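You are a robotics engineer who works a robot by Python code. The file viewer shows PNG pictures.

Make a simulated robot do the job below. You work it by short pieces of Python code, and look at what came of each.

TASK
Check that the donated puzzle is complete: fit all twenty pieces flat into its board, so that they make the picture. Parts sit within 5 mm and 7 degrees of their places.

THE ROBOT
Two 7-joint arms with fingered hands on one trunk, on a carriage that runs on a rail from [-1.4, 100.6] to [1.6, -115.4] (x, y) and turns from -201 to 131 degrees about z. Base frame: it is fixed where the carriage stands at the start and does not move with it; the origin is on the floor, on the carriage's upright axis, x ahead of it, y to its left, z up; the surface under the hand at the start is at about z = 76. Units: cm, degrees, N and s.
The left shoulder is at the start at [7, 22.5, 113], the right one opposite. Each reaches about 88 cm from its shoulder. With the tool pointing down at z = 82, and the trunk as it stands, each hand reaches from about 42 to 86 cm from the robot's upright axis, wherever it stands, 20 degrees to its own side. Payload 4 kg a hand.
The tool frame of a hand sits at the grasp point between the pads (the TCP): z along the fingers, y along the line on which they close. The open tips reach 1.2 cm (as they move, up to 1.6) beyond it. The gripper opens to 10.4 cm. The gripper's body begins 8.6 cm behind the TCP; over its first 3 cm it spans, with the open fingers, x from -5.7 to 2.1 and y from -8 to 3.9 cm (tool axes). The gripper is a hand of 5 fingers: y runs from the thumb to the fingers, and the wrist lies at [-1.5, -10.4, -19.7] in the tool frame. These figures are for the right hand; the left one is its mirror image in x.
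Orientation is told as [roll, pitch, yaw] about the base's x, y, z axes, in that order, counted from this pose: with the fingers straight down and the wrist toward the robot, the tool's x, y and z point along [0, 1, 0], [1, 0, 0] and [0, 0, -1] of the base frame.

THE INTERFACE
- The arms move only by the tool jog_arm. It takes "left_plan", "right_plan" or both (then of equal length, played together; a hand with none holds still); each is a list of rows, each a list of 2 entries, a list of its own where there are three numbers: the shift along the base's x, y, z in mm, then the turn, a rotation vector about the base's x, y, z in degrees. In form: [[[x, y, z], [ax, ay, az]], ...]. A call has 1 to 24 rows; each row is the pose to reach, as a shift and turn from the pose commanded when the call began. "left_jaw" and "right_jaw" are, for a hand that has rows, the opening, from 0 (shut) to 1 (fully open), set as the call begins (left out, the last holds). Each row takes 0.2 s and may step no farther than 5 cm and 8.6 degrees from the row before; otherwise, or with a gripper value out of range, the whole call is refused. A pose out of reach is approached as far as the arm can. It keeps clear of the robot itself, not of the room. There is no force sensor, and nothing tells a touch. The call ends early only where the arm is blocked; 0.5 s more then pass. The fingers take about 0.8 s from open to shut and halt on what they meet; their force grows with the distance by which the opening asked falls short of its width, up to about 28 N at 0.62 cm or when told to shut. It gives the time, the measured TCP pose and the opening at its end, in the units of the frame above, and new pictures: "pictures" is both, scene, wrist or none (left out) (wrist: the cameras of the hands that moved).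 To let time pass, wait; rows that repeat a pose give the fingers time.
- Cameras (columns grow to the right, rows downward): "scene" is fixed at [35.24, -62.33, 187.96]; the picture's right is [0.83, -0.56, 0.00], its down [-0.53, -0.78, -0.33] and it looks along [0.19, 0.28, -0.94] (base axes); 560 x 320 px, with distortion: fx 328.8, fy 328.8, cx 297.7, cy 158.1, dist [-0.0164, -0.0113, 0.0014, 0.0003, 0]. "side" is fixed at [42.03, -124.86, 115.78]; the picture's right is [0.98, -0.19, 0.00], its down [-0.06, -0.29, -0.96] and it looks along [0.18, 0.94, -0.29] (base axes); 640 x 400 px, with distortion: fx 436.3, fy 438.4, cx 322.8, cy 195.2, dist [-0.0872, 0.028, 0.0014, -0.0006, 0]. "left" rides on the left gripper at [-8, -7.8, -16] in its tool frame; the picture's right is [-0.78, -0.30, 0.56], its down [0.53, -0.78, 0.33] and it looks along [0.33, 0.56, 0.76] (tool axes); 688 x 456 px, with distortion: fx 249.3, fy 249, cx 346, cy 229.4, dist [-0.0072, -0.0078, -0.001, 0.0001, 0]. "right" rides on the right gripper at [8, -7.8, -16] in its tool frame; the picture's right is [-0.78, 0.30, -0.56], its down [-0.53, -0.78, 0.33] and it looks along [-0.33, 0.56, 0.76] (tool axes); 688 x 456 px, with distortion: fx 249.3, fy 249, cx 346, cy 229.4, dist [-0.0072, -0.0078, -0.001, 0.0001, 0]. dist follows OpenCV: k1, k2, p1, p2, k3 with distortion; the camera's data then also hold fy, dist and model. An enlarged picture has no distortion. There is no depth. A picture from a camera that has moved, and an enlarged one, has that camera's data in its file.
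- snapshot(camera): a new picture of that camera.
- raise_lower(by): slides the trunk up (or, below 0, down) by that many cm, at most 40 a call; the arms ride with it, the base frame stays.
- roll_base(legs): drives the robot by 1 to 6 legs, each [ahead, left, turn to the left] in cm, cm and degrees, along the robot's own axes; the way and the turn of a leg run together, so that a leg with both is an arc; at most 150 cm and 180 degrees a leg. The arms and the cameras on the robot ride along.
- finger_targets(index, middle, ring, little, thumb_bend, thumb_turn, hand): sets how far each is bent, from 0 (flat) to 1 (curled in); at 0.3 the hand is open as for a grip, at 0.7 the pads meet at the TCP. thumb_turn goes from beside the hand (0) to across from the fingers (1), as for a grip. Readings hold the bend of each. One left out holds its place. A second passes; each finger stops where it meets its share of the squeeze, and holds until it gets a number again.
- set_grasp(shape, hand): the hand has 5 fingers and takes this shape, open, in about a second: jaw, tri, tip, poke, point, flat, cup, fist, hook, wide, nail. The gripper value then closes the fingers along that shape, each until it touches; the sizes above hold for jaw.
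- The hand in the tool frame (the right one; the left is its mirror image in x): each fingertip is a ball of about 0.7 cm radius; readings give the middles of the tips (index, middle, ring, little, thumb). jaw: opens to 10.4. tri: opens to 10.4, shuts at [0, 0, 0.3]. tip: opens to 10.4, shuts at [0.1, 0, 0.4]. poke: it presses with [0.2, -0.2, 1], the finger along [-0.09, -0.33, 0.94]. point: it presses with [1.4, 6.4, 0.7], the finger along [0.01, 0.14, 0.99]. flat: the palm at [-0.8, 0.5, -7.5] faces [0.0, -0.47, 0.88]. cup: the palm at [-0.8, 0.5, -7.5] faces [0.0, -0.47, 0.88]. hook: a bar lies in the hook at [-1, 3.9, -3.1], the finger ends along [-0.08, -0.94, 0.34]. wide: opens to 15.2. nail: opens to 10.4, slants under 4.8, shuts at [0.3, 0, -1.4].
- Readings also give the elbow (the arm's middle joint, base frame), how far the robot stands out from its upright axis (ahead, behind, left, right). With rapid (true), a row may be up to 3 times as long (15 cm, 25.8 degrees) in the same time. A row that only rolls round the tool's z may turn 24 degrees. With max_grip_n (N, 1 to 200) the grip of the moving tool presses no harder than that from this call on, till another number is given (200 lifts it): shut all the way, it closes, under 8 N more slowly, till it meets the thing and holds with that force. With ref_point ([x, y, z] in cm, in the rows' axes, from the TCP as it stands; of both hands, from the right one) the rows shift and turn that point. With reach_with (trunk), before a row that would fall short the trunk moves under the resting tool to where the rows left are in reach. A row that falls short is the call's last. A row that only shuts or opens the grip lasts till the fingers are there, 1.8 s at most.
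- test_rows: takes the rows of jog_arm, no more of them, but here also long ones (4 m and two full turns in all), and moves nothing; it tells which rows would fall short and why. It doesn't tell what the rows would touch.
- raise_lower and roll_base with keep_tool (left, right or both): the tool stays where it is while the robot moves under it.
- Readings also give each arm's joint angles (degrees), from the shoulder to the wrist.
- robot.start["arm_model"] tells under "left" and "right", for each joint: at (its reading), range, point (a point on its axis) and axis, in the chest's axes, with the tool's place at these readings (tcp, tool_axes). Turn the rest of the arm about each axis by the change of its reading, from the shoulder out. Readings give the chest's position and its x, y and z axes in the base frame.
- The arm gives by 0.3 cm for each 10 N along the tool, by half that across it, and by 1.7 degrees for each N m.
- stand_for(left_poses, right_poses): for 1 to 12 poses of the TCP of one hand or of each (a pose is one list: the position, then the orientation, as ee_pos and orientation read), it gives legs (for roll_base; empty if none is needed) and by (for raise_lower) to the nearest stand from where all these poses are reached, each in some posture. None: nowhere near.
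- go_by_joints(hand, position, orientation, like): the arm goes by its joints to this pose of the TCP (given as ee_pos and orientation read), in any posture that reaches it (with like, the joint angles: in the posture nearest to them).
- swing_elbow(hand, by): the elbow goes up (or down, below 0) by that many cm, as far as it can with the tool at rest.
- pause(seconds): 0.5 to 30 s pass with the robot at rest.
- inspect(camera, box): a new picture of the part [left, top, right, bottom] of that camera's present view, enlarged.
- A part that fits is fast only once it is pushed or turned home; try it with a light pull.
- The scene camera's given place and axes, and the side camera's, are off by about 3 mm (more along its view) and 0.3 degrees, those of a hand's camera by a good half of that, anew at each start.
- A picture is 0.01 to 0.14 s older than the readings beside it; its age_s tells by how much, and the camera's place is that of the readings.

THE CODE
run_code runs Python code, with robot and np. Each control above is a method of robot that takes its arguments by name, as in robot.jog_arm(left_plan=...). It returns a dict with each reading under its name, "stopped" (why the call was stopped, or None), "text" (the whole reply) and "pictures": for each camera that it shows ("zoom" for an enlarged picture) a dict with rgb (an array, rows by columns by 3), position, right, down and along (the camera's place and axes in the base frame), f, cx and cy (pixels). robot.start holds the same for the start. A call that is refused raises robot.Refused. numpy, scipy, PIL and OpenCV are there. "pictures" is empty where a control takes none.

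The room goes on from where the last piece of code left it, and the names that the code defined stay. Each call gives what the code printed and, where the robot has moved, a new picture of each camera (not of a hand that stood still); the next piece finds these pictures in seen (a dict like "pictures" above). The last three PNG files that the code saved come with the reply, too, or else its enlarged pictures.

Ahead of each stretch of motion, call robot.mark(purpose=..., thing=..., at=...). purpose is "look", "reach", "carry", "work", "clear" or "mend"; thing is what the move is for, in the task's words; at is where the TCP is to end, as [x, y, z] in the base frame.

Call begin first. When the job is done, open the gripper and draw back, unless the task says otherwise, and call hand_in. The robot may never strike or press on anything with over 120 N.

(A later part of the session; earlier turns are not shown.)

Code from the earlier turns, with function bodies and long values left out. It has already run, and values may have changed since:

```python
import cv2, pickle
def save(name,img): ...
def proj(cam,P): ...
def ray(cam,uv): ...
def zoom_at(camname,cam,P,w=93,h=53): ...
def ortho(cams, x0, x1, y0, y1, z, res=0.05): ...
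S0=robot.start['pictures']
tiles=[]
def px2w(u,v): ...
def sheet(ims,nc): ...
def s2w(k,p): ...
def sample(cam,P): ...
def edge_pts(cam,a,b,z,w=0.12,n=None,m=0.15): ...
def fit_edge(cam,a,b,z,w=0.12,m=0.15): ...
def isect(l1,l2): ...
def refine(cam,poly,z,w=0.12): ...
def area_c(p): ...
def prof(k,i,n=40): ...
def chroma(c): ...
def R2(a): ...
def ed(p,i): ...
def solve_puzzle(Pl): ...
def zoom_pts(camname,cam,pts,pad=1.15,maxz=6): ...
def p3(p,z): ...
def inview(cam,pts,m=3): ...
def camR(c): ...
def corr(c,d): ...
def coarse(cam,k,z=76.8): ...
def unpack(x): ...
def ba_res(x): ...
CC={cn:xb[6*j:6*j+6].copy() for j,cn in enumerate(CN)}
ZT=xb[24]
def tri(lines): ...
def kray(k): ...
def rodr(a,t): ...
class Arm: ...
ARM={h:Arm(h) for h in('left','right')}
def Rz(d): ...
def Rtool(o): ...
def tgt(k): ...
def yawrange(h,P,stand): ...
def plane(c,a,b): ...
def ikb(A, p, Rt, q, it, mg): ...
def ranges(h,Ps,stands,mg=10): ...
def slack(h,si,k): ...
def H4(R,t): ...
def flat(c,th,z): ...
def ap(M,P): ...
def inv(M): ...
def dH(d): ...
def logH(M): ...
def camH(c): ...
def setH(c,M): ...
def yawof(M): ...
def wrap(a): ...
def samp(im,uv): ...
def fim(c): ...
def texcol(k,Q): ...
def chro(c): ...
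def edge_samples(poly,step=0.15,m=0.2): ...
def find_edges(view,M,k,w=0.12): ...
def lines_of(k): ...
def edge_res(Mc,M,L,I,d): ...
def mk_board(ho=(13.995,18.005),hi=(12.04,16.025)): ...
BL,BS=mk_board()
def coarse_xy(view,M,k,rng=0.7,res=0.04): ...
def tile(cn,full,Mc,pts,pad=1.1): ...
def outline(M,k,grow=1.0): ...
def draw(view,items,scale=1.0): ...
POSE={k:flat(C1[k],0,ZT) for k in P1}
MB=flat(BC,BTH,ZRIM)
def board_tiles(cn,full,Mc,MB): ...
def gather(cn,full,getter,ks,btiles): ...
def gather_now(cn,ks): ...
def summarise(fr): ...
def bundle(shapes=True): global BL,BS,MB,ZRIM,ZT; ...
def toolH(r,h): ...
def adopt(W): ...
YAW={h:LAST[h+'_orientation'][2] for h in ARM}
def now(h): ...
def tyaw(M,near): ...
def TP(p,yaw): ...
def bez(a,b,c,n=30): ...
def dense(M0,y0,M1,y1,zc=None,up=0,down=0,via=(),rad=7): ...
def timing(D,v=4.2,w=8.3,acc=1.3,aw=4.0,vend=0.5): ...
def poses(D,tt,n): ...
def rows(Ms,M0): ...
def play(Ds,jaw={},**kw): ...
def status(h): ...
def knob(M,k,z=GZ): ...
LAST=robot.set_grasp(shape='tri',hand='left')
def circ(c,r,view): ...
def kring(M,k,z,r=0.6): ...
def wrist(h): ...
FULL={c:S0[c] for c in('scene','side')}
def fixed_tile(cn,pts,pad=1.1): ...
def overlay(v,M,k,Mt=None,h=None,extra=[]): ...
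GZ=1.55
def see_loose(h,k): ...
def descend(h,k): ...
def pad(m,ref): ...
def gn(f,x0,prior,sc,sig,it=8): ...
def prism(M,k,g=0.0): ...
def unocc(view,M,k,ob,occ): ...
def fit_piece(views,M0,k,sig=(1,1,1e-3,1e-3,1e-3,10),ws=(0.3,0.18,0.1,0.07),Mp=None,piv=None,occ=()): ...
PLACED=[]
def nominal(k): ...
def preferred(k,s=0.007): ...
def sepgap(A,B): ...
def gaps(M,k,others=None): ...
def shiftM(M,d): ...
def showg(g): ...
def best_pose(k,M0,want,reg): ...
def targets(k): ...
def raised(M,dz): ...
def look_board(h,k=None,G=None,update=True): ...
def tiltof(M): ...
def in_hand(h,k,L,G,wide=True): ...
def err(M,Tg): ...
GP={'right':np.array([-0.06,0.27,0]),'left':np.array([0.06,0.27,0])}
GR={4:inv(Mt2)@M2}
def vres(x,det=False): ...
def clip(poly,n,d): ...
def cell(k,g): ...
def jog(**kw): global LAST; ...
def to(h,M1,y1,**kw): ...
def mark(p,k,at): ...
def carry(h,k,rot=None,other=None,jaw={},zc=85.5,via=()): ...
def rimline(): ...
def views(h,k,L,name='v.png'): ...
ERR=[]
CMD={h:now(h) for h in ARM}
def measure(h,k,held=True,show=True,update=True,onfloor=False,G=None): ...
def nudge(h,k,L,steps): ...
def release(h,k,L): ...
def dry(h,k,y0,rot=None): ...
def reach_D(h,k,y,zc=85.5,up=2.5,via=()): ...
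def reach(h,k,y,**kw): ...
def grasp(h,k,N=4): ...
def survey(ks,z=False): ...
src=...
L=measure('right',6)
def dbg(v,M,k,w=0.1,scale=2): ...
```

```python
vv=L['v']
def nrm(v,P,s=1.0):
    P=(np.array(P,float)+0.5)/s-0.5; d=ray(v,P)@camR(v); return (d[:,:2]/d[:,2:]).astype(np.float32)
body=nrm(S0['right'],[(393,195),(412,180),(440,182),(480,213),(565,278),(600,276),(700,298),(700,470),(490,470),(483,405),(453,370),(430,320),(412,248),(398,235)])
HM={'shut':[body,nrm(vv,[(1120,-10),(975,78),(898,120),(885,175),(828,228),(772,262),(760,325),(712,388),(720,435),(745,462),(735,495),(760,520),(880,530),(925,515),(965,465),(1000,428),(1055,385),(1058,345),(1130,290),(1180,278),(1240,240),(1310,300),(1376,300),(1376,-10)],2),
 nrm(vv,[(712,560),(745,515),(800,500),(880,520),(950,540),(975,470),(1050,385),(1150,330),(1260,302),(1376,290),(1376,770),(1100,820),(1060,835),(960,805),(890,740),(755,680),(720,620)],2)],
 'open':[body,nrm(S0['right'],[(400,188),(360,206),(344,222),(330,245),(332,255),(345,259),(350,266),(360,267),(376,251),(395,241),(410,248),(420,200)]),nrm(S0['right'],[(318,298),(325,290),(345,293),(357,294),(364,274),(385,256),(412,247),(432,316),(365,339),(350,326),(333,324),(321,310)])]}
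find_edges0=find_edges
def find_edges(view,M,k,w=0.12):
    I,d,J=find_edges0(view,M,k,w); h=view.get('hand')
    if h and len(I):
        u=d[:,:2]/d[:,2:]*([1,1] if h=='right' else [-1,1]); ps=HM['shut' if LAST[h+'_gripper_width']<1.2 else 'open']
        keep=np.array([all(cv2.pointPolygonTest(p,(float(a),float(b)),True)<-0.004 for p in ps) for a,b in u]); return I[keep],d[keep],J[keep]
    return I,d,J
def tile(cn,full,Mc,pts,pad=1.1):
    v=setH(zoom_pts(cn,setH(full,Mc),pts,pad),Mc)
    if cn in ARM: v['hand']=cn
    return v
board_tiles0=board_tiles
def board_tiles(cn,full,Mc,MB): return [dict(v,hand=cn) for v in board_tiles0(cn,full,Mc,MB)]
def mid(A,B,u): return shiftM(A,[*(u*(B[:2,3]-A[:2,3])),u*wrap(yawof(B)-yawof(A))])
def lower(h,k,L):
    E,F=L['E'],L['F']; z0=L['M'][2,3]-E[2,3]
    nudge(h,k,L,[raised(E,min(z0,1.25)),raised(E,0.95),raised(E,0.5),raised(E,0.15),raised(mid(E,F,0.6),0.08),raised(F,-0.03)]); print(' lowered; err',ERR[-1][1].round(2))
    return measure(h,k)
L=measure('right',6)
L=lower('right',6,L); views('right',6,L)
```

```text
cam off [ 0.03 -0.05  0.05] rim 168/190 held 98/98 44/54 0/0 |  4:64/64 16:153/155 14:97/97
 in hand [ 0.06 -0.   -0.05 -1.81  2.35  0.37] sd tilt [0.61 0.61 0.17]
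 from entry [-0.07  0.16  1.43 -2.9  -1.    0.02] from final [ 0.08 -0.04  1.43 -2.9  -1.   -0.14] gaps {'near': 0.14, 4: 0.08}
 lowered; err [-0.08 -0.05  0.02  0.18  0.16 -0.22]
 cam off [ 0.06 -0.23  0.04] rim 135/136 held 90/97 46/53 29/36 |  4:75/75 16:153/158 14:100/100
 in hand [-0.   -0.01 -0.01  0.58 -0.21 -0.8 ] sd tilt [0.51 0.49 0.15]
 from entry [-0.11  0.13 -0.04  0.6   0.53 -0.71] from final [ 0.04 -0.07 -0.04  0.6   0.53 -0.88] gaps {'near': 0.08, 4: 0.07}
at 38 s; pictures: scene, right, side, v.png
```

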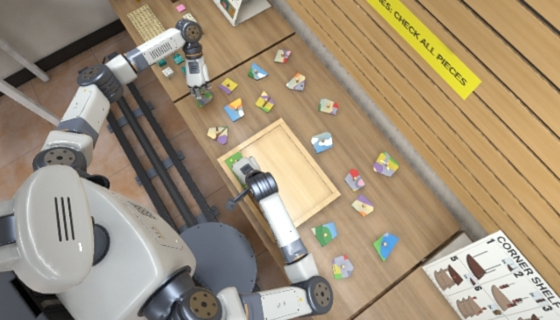

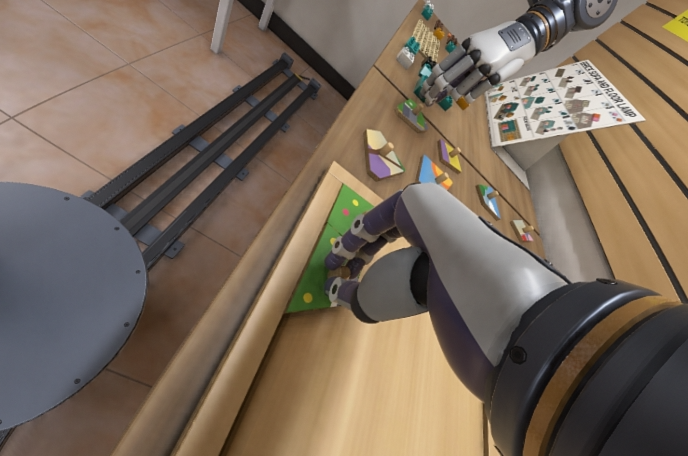

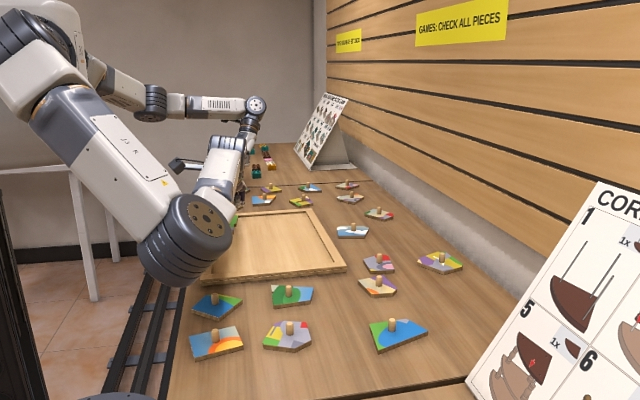

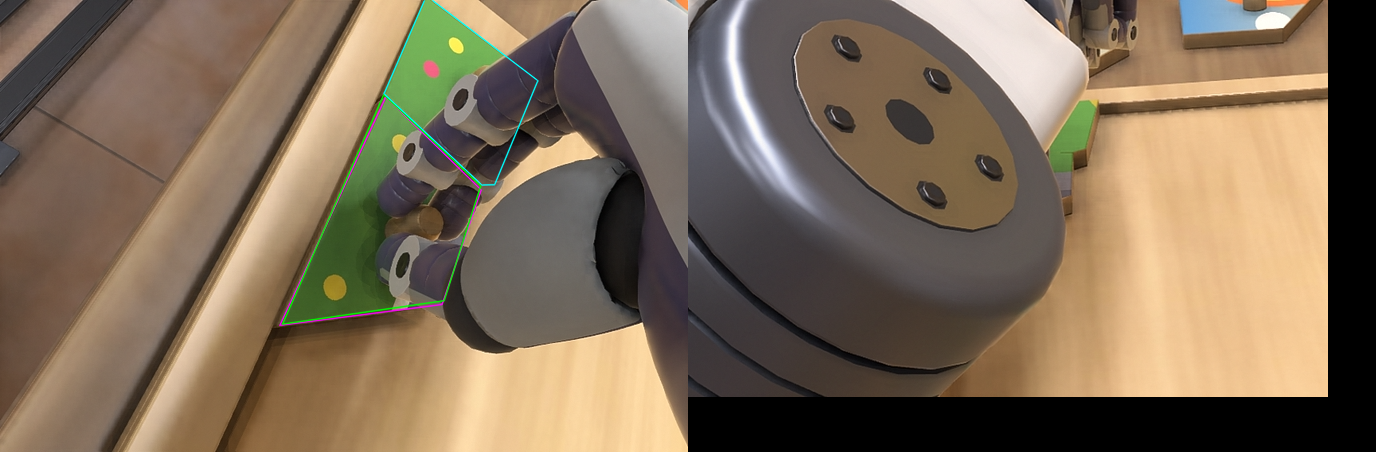

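```python
def snug(h,k,L,dz=0.0):
    M=L['M']; F=L['F']; S=shiftM(M,[*(F[:2,3]-M[:2,3]),wrap(yawof(F)-yawof(M))]); S[2,3]=min(M[2,3],F[2,3])+dz
    nudge(h,k,L,[S]); print(' snugged'); return measure(h,k)
L=snug('right',6,L,0.02)
L=release('right',6,L); views('right',6,L)
for y in(100,110,120,130,140,150): print(10,y,dry('right',10,y))
for y in(-60,-40,-20): print(10,y,dry('right',10,y,253))
```

```text
snugged
 cam off [ 0.06 -0.18  0.01] rim 135/135 held 88/98 27/47 24/28 |  4:72/72 16:153/158 14:93/93
 in hand [ 0.01  0.01 -0.01 -0.71  0.72 -0.63] sd tilt [0.59 0.74 0.19]
 from entry [-0.17  0.25 -0.08 -0.3   0.13 -0.51] from final [-0.02  0.05 -0.08 -0.3   0.13 -0.68] gaps {'near': 0.04, 4: -0.03}
 cam off [ 0.01 -0.15  0.01] rim 132/133 held 95/103 40/53 21/30 |  4:66/66 16:153/159 14:91/91
 in hand [-0.06 -0.02  0.04  0.15  0.31  0.14] sd tilt [0.39 0.62 0.18]
 from entry [-0.24  0.23 -0.05 -0.54  0.38 -0.21] from final [-0.08  0.03 -0.05 -0.54  0.38 -0.37] gaps {'near': -0.0, 4: 0.02}
10 100 ok
10 110 ok
10 120 ok
10 130 ok
10 140 ok
10 150 ok
10 -60 ok
10 -40 ok
10 -20 ok
at 40 s; pictures: scene, right, side, v.png
```

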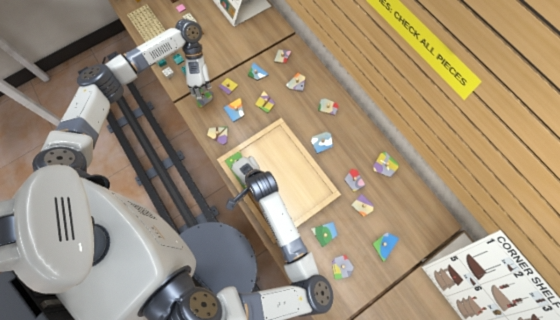

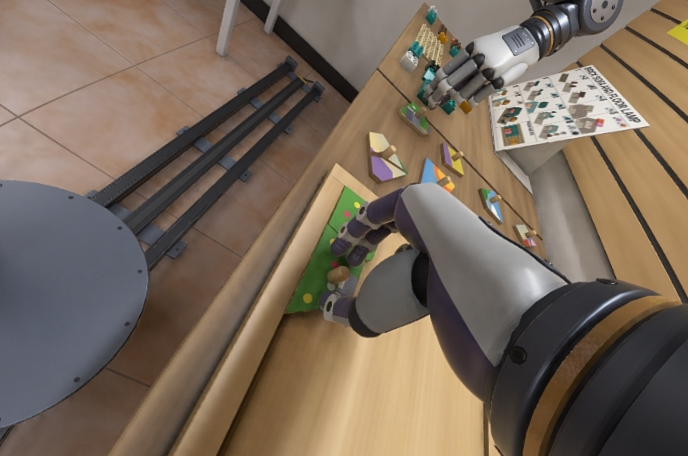

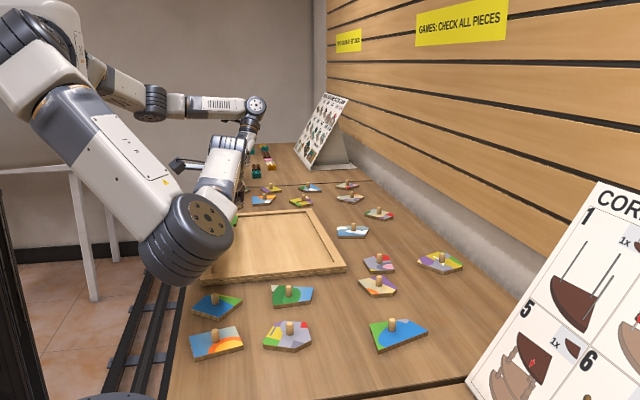

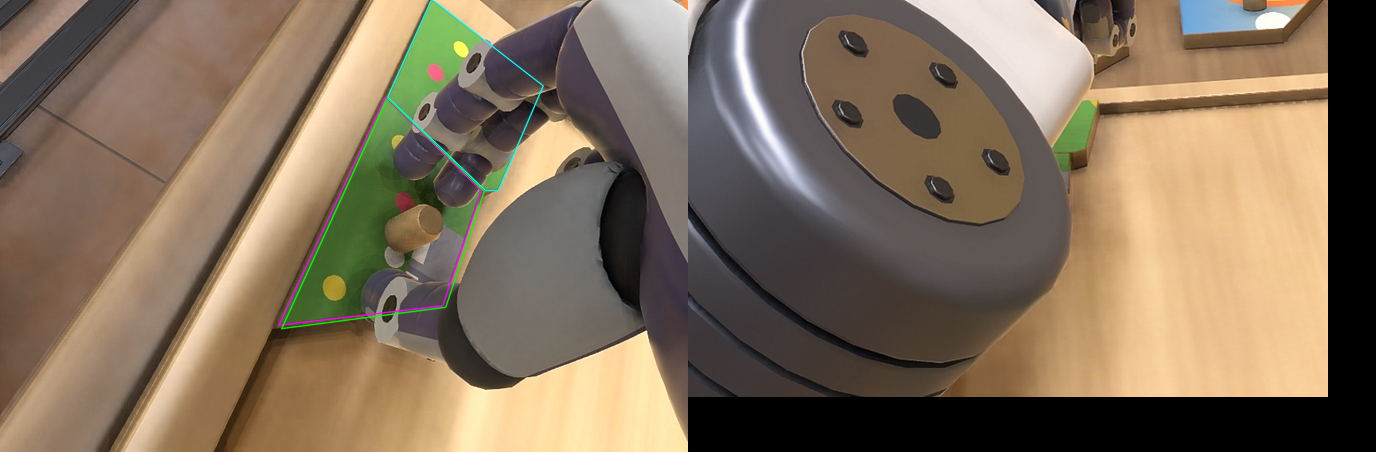

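```python
def grasp(h,k,N=4,other={},name='g.png'):
    mark('reach',k,knob(POSE[k],k,GZ))
    M,info,Mt,v=see_loose(h,k); d=logH(inv(POSE[k])@M)
    assert info['inl']>50 and np.abs(d[:2]).max()<0.7 and abs(d[5])<3,(info['inl'],d)
    y=tyaw(CMD[h],YAW[h]); G=TP([0,0,0],y); G[:3,3]=knob(M,k,GZ+0.03)-G[:3,:3]@GP[h]
    B=CMD[h].copy(); B[:2,3]=(CMD[h][:2,3]+Mt[:2,3])/2; B[2,3]=0.7*CMD[h][2,3]+0.3*Mt[2,3]
    play({h:dense(B,y,G,y),**other})
    M,info,Mt,v=see_loose(h,k); e=ap(inv(Mt),knob(M,k,GZ))-GP[h]; print('grasp',k,'knob off',e.round(2),'inl',info['inl'],'shift',d[[0,1,5]].round(2))
    assert np.abs(e).max()<0.35
    jog(**{h+'_plan':[[[0,0,0],[0,0,0]]],h+'_jaw':0},max_grip_n=N)
    M2,info,Mt2,v=see_loose(h,k); print(' closed: moved',logH(inv(M)@M2)[[0,1,5]].round(2),'knob',ap(inv(Mt2),knob(M2,k,GZ)).round(2),info['inl'],info['n'],'w',LAST[h+'_gripper_width'],[LAST[h+'_fingertips'][i] for i in(0,1,4)],'t',LAST['time_s'])
    GR[k]=inv(Mt2)@M2; save(name,overlay(v,M2,k,Mt2,h))
GP={'right':np.array([-0.1,0.2,0]),'left':np.array([0.06,0.2,0])}
def lower(h,k,L):
    E,F=L['E'],L['F']; z0=L['M'][2,3]-E[2,3]
    nudge(h,k,L,[raised(E,min(z0,1.25)),raised(E,0.95),raised(E,0.5),raised(E,0.22),raised(F,0.17),raised(F,-0.02)]); print(' lowered; err',ERR[-1][1].round(2))
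    return measure(h,k)
grasp('left',15,other={'right':reach_D('right',10,115)}); status('right'); status('left'); survey([4,6])
```

```text
grasp 15 knob off [-0.01  0.02 -0.  ] inl 71 shift [-0.09  0.06  0.14]
 closed: moved [-0.09 -0.15 -1.03] knob [0.07 0.38 0.02] 82 92 w 0.0 [[-0.82, 0.95, 0.38], [0.92, 1.24, 0.42], [-0.05, -0.8, 0.43]] t 45.8
right [63.37, -70.71, 81.07] [-0.2, 0.1, 114.8] w 2.66 q [53.8, 50.8, -45.7, 44.6, 98.1, -99.6, -113.5] elb [37.41, -77.69, 104.76] chest [0.44, -37.61, 116.98] t 45.8
left [40.53, 12.25, 78.65] [0.0, -0.4, -120.0] w 0.0 q [53.4, 46.4, -54.7, 56.7, 95.0, -106.1, -127.4] elb [16.47, 13.85, 103.37] chest [0.44, -37.61, 116.98] t 45.8
 survey 4 vs known [ 0.1   0.09 -0.08 -0.16 -0.05 -0.06] vs nominal [ 0.02 -0.02  0.67] 160 203
 survey 6 vs known [-0.03 -0.02 -0.04  0.5  -0.18 -0.08] vs nominal [-0.12 -0.08 -0.02] 252 284
at 46 s; pictures: scene, right, left, side, g.png
```

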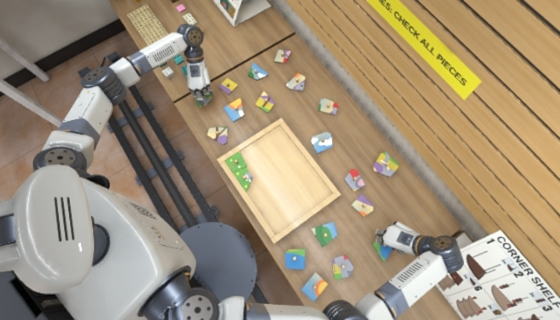

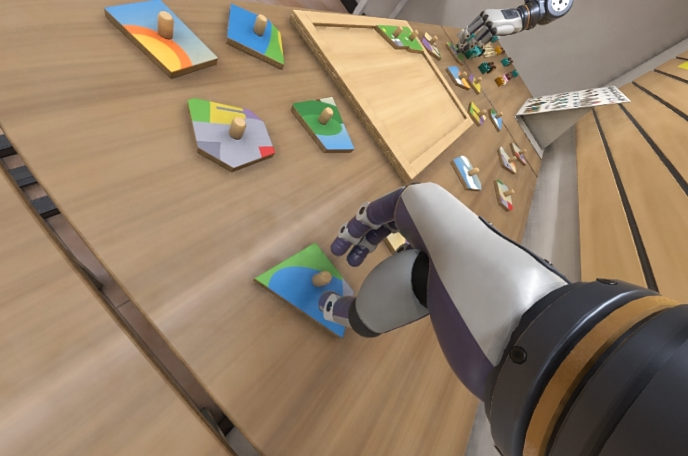

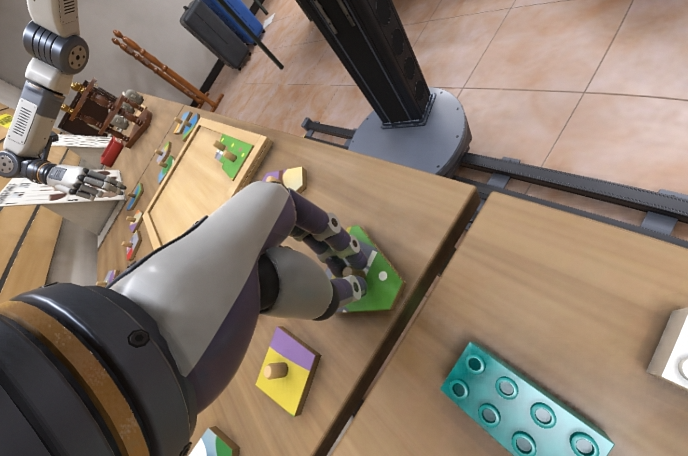

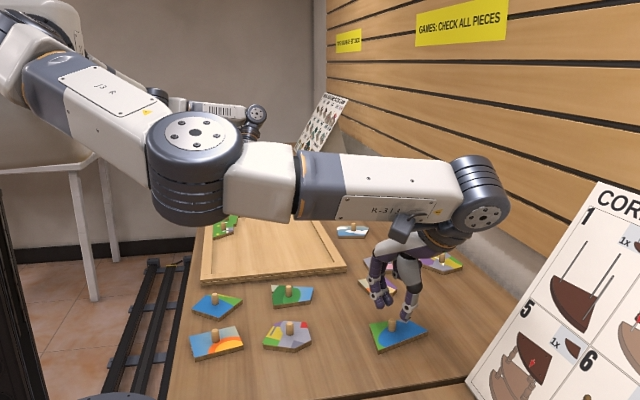

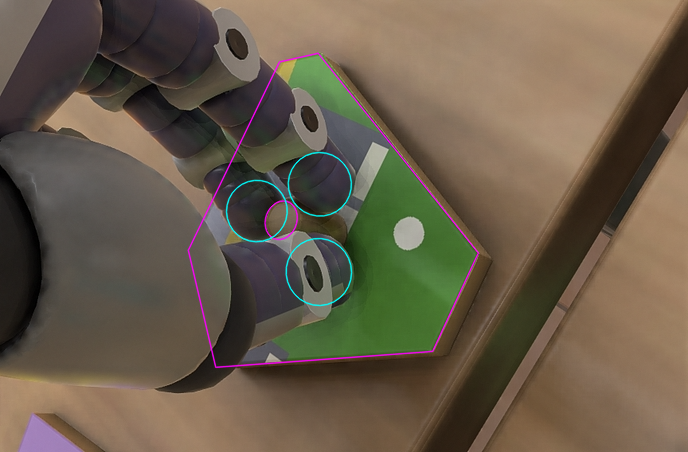

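```python
DZ=1.05
def survey(ks=None,upd=True,show=True):
    out=[]
    for j in (PLACED if ks is None else ks):
        P=POSE[j].copy(); P[2,3]=ZT+DZ; POSE[j]=P
        v=fixed_tile('scene',outline(P,j,1.3)); M,i=fit_piece([v],P,j,sig=(0.15,0.15,1e-3,1e-3,1e-3,1.5),ws=(0.16,0.1,0.08))
        good=i['inl']>0.6*i['tot'] and i['sd'][:2].max()<0.02
        e=err(M,P)[[0,1,5]]
        if good and upd: POSE[j]=M
        out.append('%d:%s%s n%s %d/%d'%(j,'' if good else '?',e.round(2),err(POSE[j],nominal(j))[[0,1,5]].round(2),i['inl'],i['tot']))
    if show: print('survey '+' | '.join(out))
src=open('lib6.py').read().replace("if update and j in PLACED and inl>60 and inl>0.7*len(r): POSE[j]=newp[j]","if update and j in PLACED and inl>75 and inl>0.7*len(r) and np.abs(d/[1,1,12]).max()>0.06: POSE[j]=newp[j]"); exec(src); open('lib6.py','w').write(src)
survey(); print(showg(gaps(POSE[4],4)),showg(gaps(POSE[6],6)))
carry('left',15)
L=measure('left',15); views('left',15,L); print([LAST['left_fingertips'][i] for i in(0,1,4)])
```

```text
survey 4:[0.11 0.09 0.07] n[ 0.03 -0.03  0.81] 106/150 | 6:[-0.04 -0.02  0.06] n[-0.13 -0.08  0.12] 149/157
{'near': 0.08, 'left': 0.08, 6: 0.14} {'near': -0.05, 4: 0.14}
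carry 15 rows 17 err [-0.17  0.05 -0.02  0.04  0.03 -0.06]
left [38.17, -30.95, 80.88] [0.1, -0.2, -35.6] w 0.0 q [33.5, 26.6, -65.7, 124.5, 26.3, -76.3, 28.1] elb [15.82, 3.65, 91.62] chest [0.63, -37.63, 116.92] t 49.5
 cam off [ 0.2  -0.08  0.07] rim 440/440 held 84/93 86/96 53/56 |  6:150/157 17:154/156
 in hand [ 0.   -0.02 -0.1   0.81 -1.05 -0.  ] sd tilt [0.39 0.33 0.17]
 from entry [-0.03 -0.01  1.45  1.26  0.62 -0.08] from final [ 0.1  -0.12  1.45  1.26  0.62 -0.08] gaps {'near': 0.19, 6: 0.2}
[[-0.89, 0.81, 0.5], [0.92, 1.09, 0.37], [-0.05, -0.8, 0.43]]
at 50 s; pictures: scene, left, side, v.png
```

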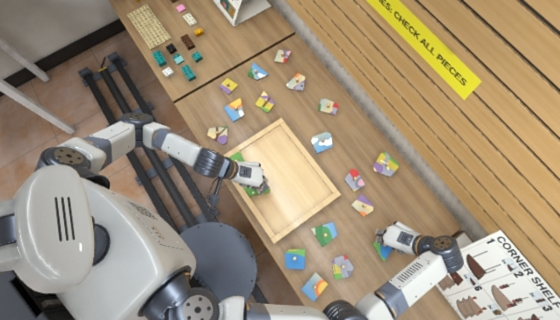

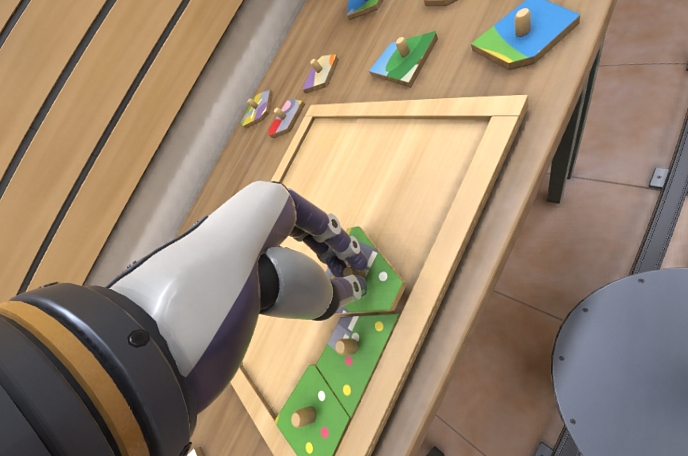

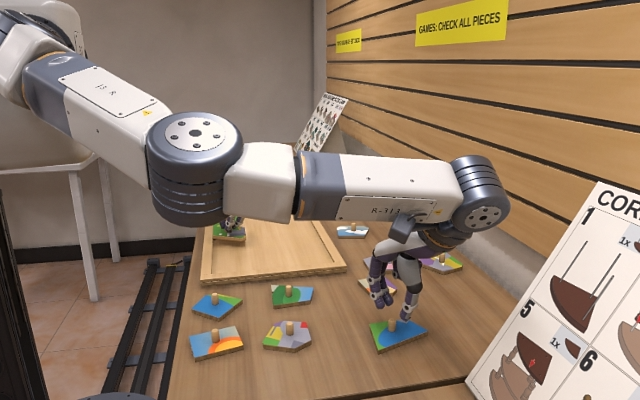

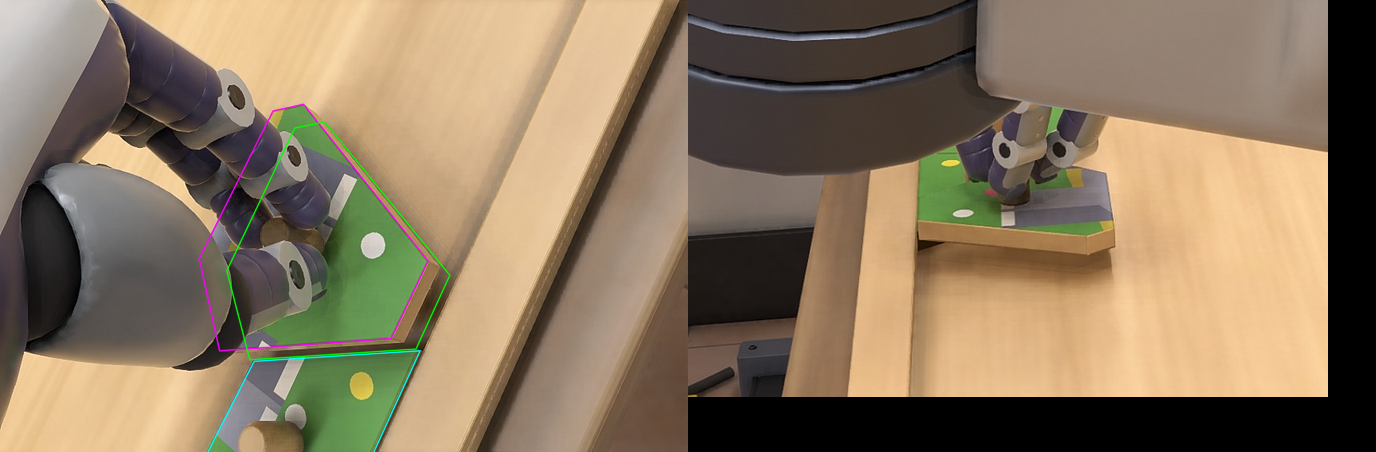

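```python
def fit_board(vs,occ=()):
    ob=[(camH(v),)+unocc(v,MB,'board',find_edges(v,MB,'board',0.2),occ) for v in vs]
    ob=[(o[0],o[1][o[1]<4],o[2][o[1]<4]) for o in ob]
    f=lambda x:np.concatenate([edge_res(o[0],shiftM(MB,x[:3]*[0.3,0.3,1]),BL,o[1],o[2])-0.03*x[3] for o in ob])
    x,sd=gn(f,np.zeros(4),None,0.06,0.04); x,sd=gn(f,x,None,0.03,0.04); return x[:3]*[0.3,0.3,1],int((np.abs(f(x))<0.035).sum())
SC=camH(FULL['scene'])@dH(CC['scene'])
B0=fit_board([setH(t,SC) for t in tiles[:28]]); print('start',B0)
def board_now():
    cs=[ap(MB,[a,b,0]) for a,b in((14,18),(14,0),(14,-18),(-14,18),(-14,0),(-14,-18),(0,18),(0,-18))]
    d,n=fit_board([fixed_tile('scene',c+np.array([[-7,-7,0],[7,7,0],[7,-7,0],[-7,7,0]]),1.0) for c in cs]); print('board shift',(d-B0[0]).round(3),n); return d-B0[0]
board_now()
L=lower('left',15,L); views('left',15,L)
```

```text
start (array([-0.00688984,  0.00916466, -0.01401081]), 477)
board shift [ 0.012 -0.003 -0.026] 714
 lowered; err [-0.13 -0.05  0.15 -0.   -0.14  0.27]
 cam off [0.08 0.01 0.08] rim 424/427 held 84/94 88/95 116/120 |  6:129/145[ 0.01  0.05 -0.26] 17:153/155 7:44/44
 in hand [ 0.   -0.03 -0.04 -0.04 -0.03 -0.77] sd tilt [0.16 0.17 0.16]
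 from entry [-0.05  0.18 -0.03 -0.02 -0.09 -0.36] from final [ 0.08  0.07 -0.03 -0.02 -0.09 -0.36] gaps {'near': 0.18, 6: 0.02}
at 51 s; pictures: scene, left, side, v.png
```

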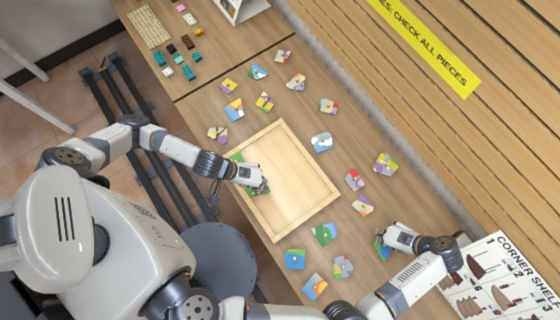

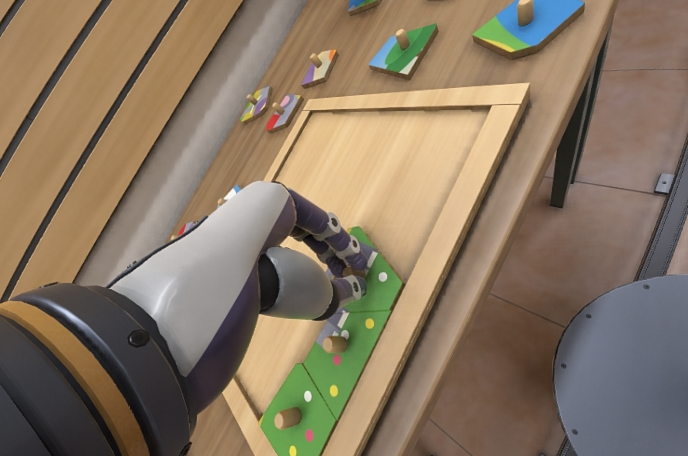

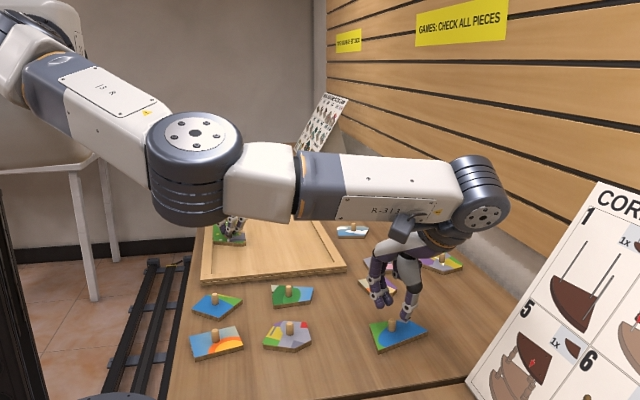

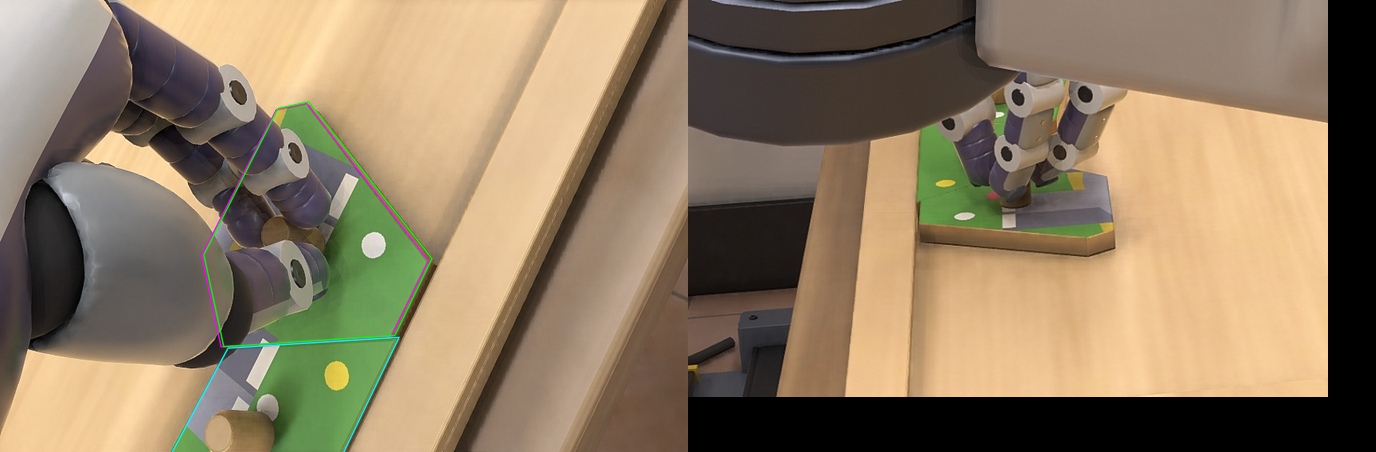

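```python
def targets(k):
    F=preferred(k); E=best_pose(k,F,0.22,0.03); return F,E
L['F'],L['E']=targets(15); print(err(L['M'],L['F']).round(2))
L=snug('left',15,L,0.03)
L=release('left',15,L); views('left',15,L)
for y in(-100,-80,-60,-40,-20,0,20): print(12,y,dry('left',12,y))
```

```text
[ 0.11  0.03 -0.03 -0.02 -0.09 -0.24]
 snugged
 cam off [-0.05  0.07  0.01] rim 429/432 held 77/93 88/97 107/124 |  6:128/144[ 0.01  0.11 -0.3 ] 17:153/155 7:46/46
 in hand [ 0.01 -0.   -0.   -0.12  0.09 -0.53] sd tilt [0.15 0.19 0.16]
 from entry [-0.13  0.07 -0.04 -0.1  -0.19 -0.68] from final [ 0.03  0.01 -0.04 -0.1  -0.19 -0.79] gaps {'near': 0.08, 6: 0.06}
 cam off [-0.08  0.03 -0.  ] rim 426/429 held 67/76 66/95 125/130 |  6:101/113 17:152/154 7:46/46
 in hand [ 0.04  0.01  0.01  0.05  0.11 -0.25] sd tilt [0.16 0.18 0.17]
 from entry [-0.19  0.06 -0.05 -0.23 -0.09 -0.95] from final [-0.04 -0.   -0.05 -0.23 -0.09 -1.06] gaps {'near': 0.01, 6: 0.02}
12 -100 row 8 (row 8: joint 4 at its end (1 is at the shoulder); short by 2.1 cm and 0.0 degrees; another post
12 -80 ok
12 -60 ok
12 -40 ok
12 -20 ok
12 0 ok
12 20 ok
at 53 s; pictures: scene, left, side, v.png
```

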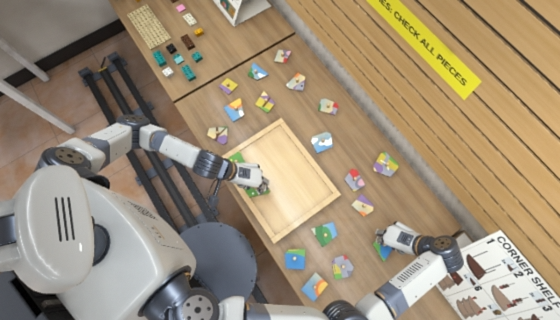

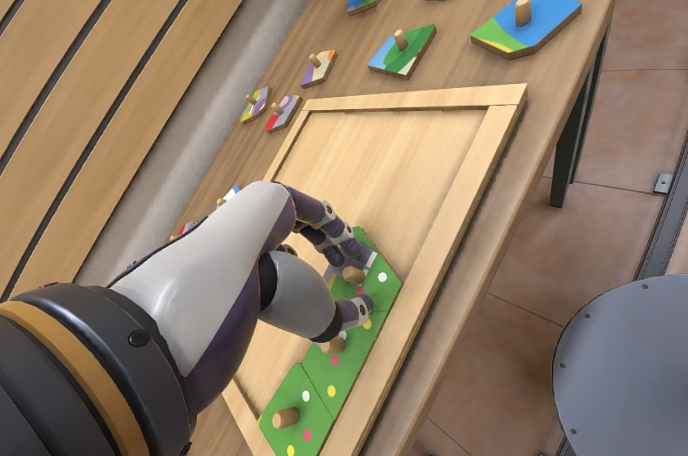

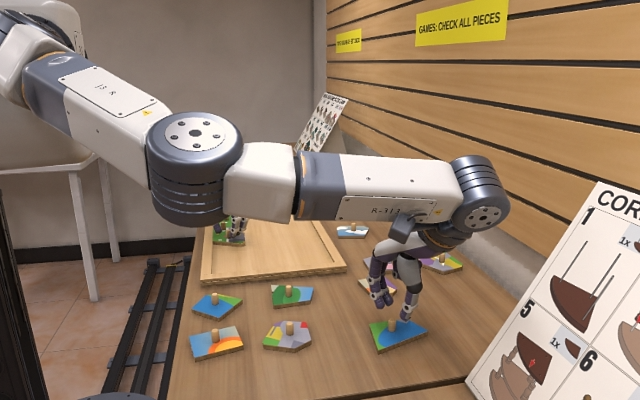

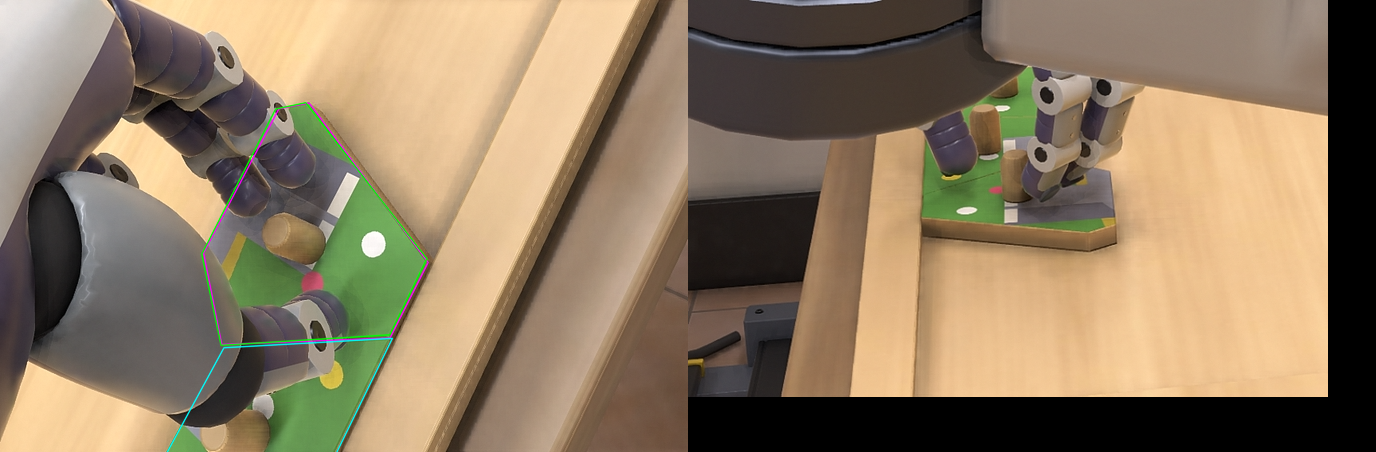

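```python
grasp('right',10,other={'left':reach_D('left',12,-30)}); status('left'); survey()
carry('right',10)
L=measure('right',10); views('right',10,L)
```

```text
grasp 10 knob off [ 0.    0.07 -0.01] inl 89 shift [ 0.11  0.04 -0.07]
 closed: moved [ 0.15 -0.09 -0.1 ] knob [-0.21  0.14 -0.02] 116 118 w 0.18 [[1.0, 0.73, 0.46], [-0.92, 0.94, 0.34], [0.02, -1.11, 0.32]] t 57.8
left [59.55, -3.94, 81.07] [-0.3, -0.2, -30.2] w 2.78 q [49.0, 34.2, -48.1, 76.0, 65.8, -59.8, -19.0] elb [19.82, 8.75, 99.12] chest [0.62, -37.62, 116.92] t 57.8
survey 4:[ 0.01  0.07 -0.5 ] n[0.04 0.04 0.31] 147/150 | 6:[-0.02 -0.01  0.07] n[-0.14  0.02 -0.11] 146/157 | 15:?[-0.05 -0.06  1.21] n[-0.07  0.11 -1.06] 86/157
carry 10 rows 18 err [-0.07  0.05  0.01  0.1   0.2  -0.19]
right [38.02, -37.03, 80.86] [-0.1, 0.3, 7.9] w 0.2 q [23.4, 30.8, -64.5, 135.8, -0.8, -105.8, 72.7] elb [28.84, -69.93, 89.83] chest [0.63, -37.63, 116.89] t 61.8
 cam off [-0.06 -0.03  0.12] rim 528/534 held 114/119 43/45 144/144 |  15:107/119[-0.04 -0.04  0.26] 6:146/157 4:149/150[-0.06 -0.05  0.15] 7:160/160
 in hand [ 0.01 -0.04 -0.    0.04 -2.28  0.87] sd tilt [0.2 0.1 0.1]
 from entry [-0.08  0.21  1.51 -2.1   0.87  0.86] from final [ 0.07 -0.11  1.51 -2.1   0.87  0.86] gaps {'near': 0.07, 15: 0.02}
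at 62 s; pictures: scene, right, left, side, g.png, v.png
```

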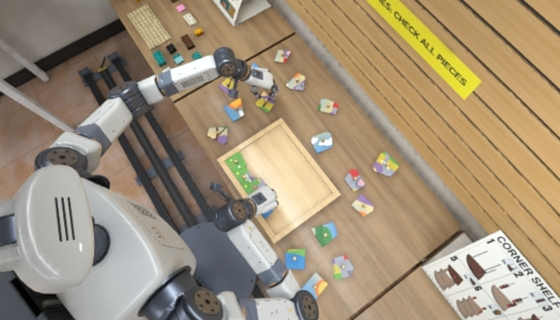

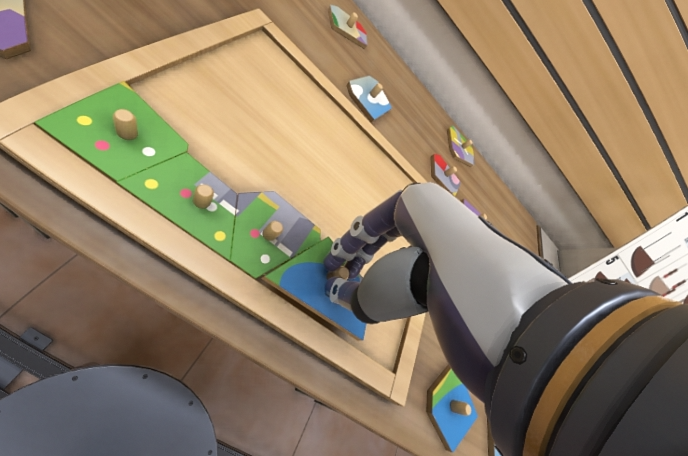

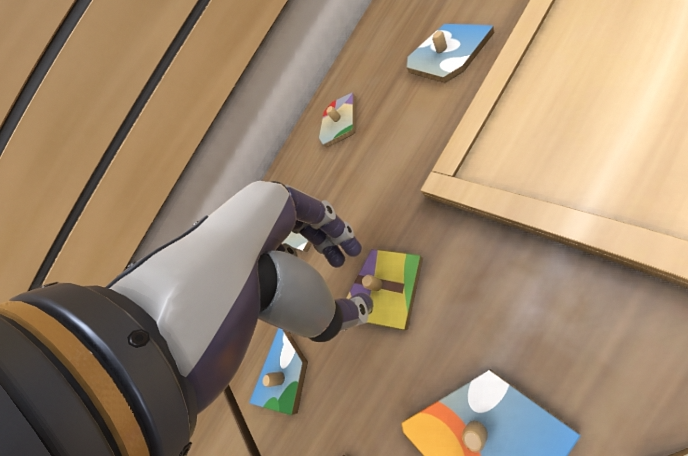

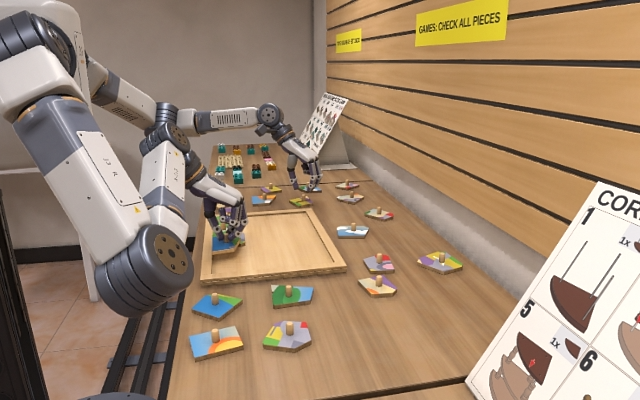

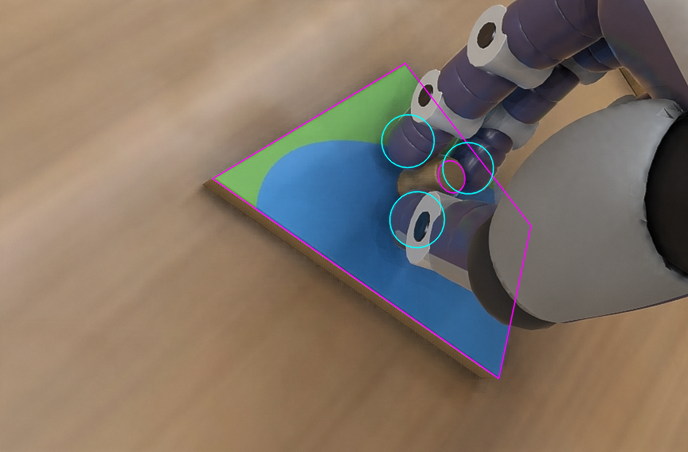

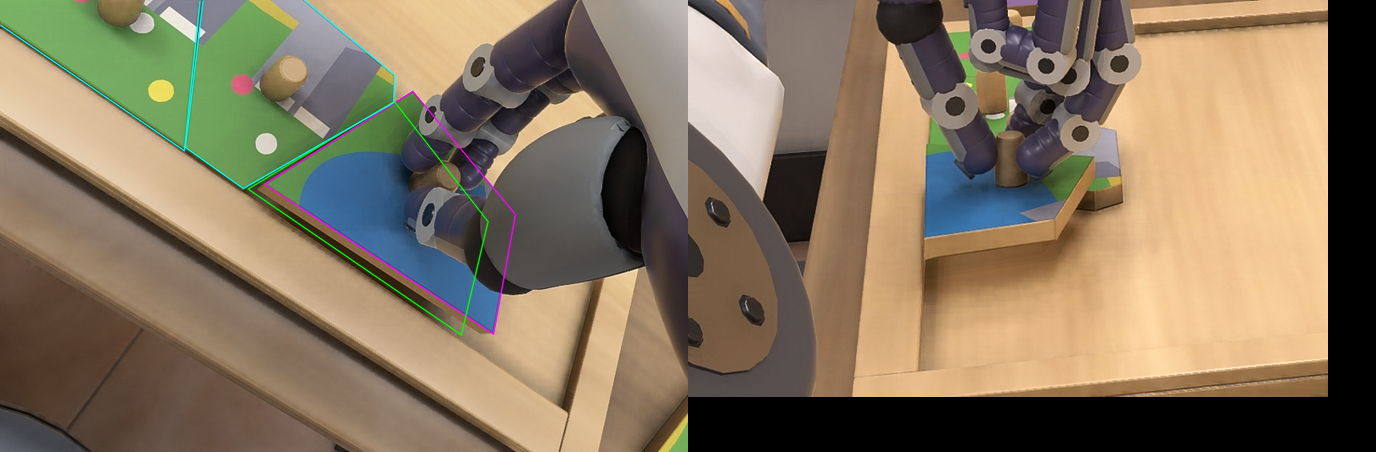

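```python
def seat(h,k,L,tol=0.085,tola=1.1):
    e=err(L['M'],L['E']); assert np.abs(e[:2]).max()<0.6 and np.abs(e[3:]).max()<6 and L['inl'][1]+L['inl'][2]+L['inl'][3]>70 and 1.0<e[2]<1.9,(e,L['inl'])
    L=lower(h,k,L)
    for n in range(2):
        e=err(L['M'],L['F'])
        if e[2]>0.2 or np.abs(e[3:5]).max()>2.5 or np.abs(e[:2]).max()>0.35: views(h,k,L); raise RuntimeError('not seated %s'%e.round(2))
        if np.abs(e[:2]).max()<tol*(1+0.5*n) and abs(e[5])<tola*(1+0.5*n) and e[2]<0.07: break
        L=snug(h,k,L,0.0)
    L=release(h,k,L); views(h,k,L); return L
L=seat('right',10,L)
for y in(60,80,100,120,140,160): print(19,y,dry('right',19,y))
```

```text
lowered; err [-0.01  0.07  0.1   0.06  0.03  0.1 ]
 cam off [0.07 0.07 0.09] rim 500/505 held 115/118 39/39 136/137 |  15:130/154[-0.02  0.02  0.86] 6:146/157 4:149/150[-0.06 -0.05  0.17] 7:159/159
 in hand [ 0.02 -0.01 -0.01  0.24 -0.23 -0.13] sd tilt [0.28 0.15 0.11]
 from entry [-0.12  0.23 -0.   -0.41 -0.35 -0.03] from final [ 0.02 -0.02 -0.   -0.41 -0.35 -0.03] gaps {'near': 0.1, 15: 0.04}
 cam off [-0.   -0.14  0.11] rim 499/500 held 102/104 38/38 104/105 |  15:142/154 6:146/157 4:149/150[-0.05 -0.05  0.16] 7:158/159
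 in hand [ 0.01  0.01  0.07 -0.3   0.13 -0.06] sd tilt [0.31 0.13 0.12]
 from entry [-0.17  0.18 -0.04 -0.18 -0.07 -0.07] from final [-0.03 -0.06 -0.04 -0.18 -0.07 -0.07] gaps {'near': 0.04, 15: 0.11}
19 60  row 2, 3, 4, 5, 6, 7, 8, 9, 10, 11, 12, 13, 14, 15, 16 (row 2: joint 4 at its end (1 is at the should
19 80  row 2, 3, 4, 5, 6, 7, 8, 9, 10, 11, 12, 13, 14, 15, 16 (row 2: joint 4 at its end (1 is at the should
19 100  row 2, 3, 4, 5, 6, 7, 8, 15 (row 2: joint 4 at its end (1 is at the shoulder); short by 0.9 cm and 4.
19 120  row 2, 3, 4, 5, 6 (row 2: joint 4 at its end (1 is at the shoulder); short by 0.9 cm and 5.0 degrees;
19 140  row 2, 3, 4 (row 2: joint 4 at its end (1 is at the shoulder); short by 1.0 cm and 6.0 degrees; anoth
19 160  row 2, 3, 4 (row 2: joint 4 at its end (1 is at the shoulder); short by 1.0 cm and 7.0 degrees; anoth
at 65 s; pictures: scene, right, side, v.png
```

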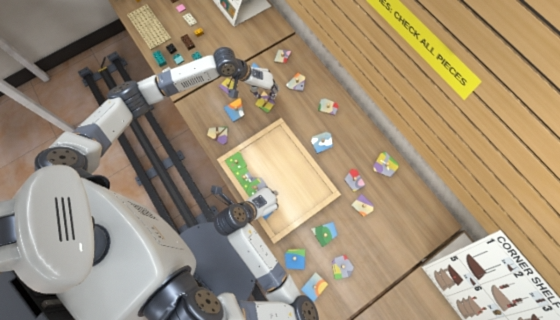

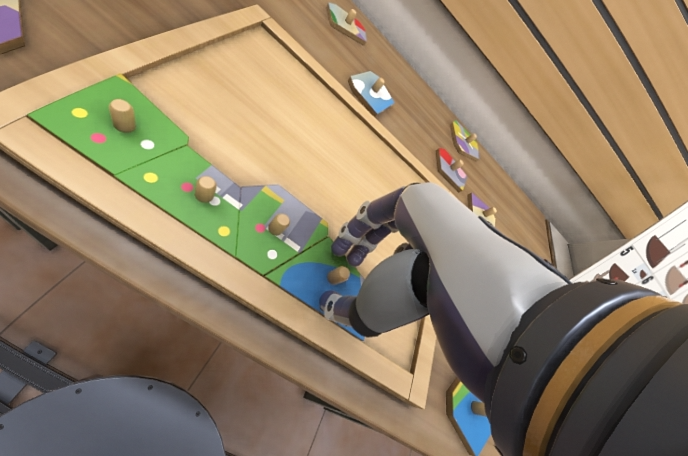

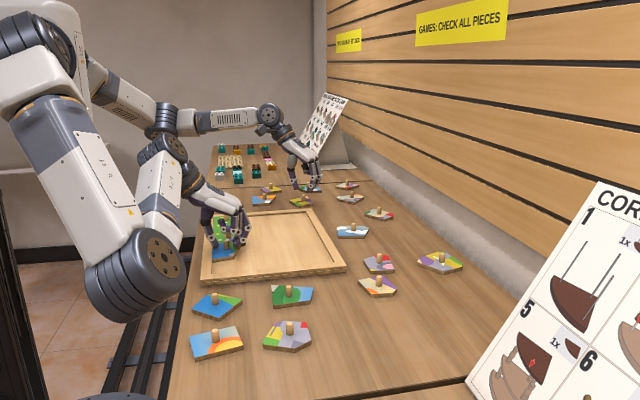

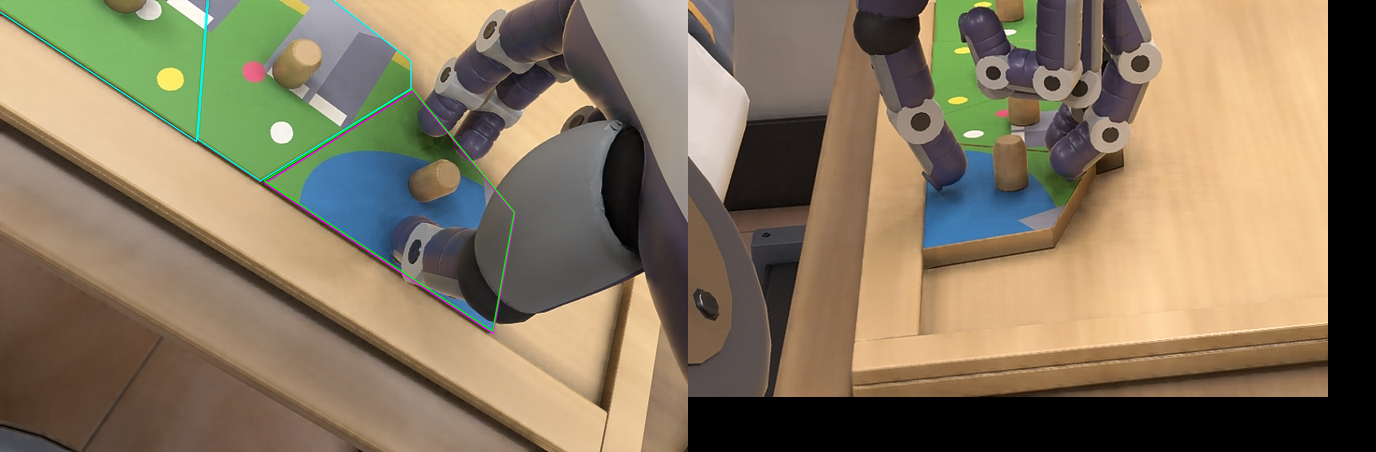

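```python
def dry(h,k,y0,rot=None,via=(),via2=()):
    rot=wrap(yawof(nominal(k))-yawof(POSE[k])) if rot is None else rot
    D1=reach_D(h,k,y0,via=via); A=TP(knob(POSE[k],k,GZ),y0); D2=dense(A,y0,TP(knob(nominal(k),k,GZ),y0+rot),y0+rot,zc=85.5,up=1.5,down=3.6,via=via2)
    Ms=poses(D1,timing(D1),11)+[A]+poses(D2,timing(D2),12)
    r=robot.test_rows(**{h+'_plan':rows(Ms,CMD[h])}); t=r['text'].split('\n')[0]; return 'ok' if 'every row' in t else t[t.index('short:')+6:][:150]
for y in(130,145,160,175): print(19,y,dry('right',19,y,via=[[45,-47,85.5]]))
```

```text
19 130 ok
19 145 ok
19 160 ok
19 175 ok
at 65 s; pictures: scene, side
```

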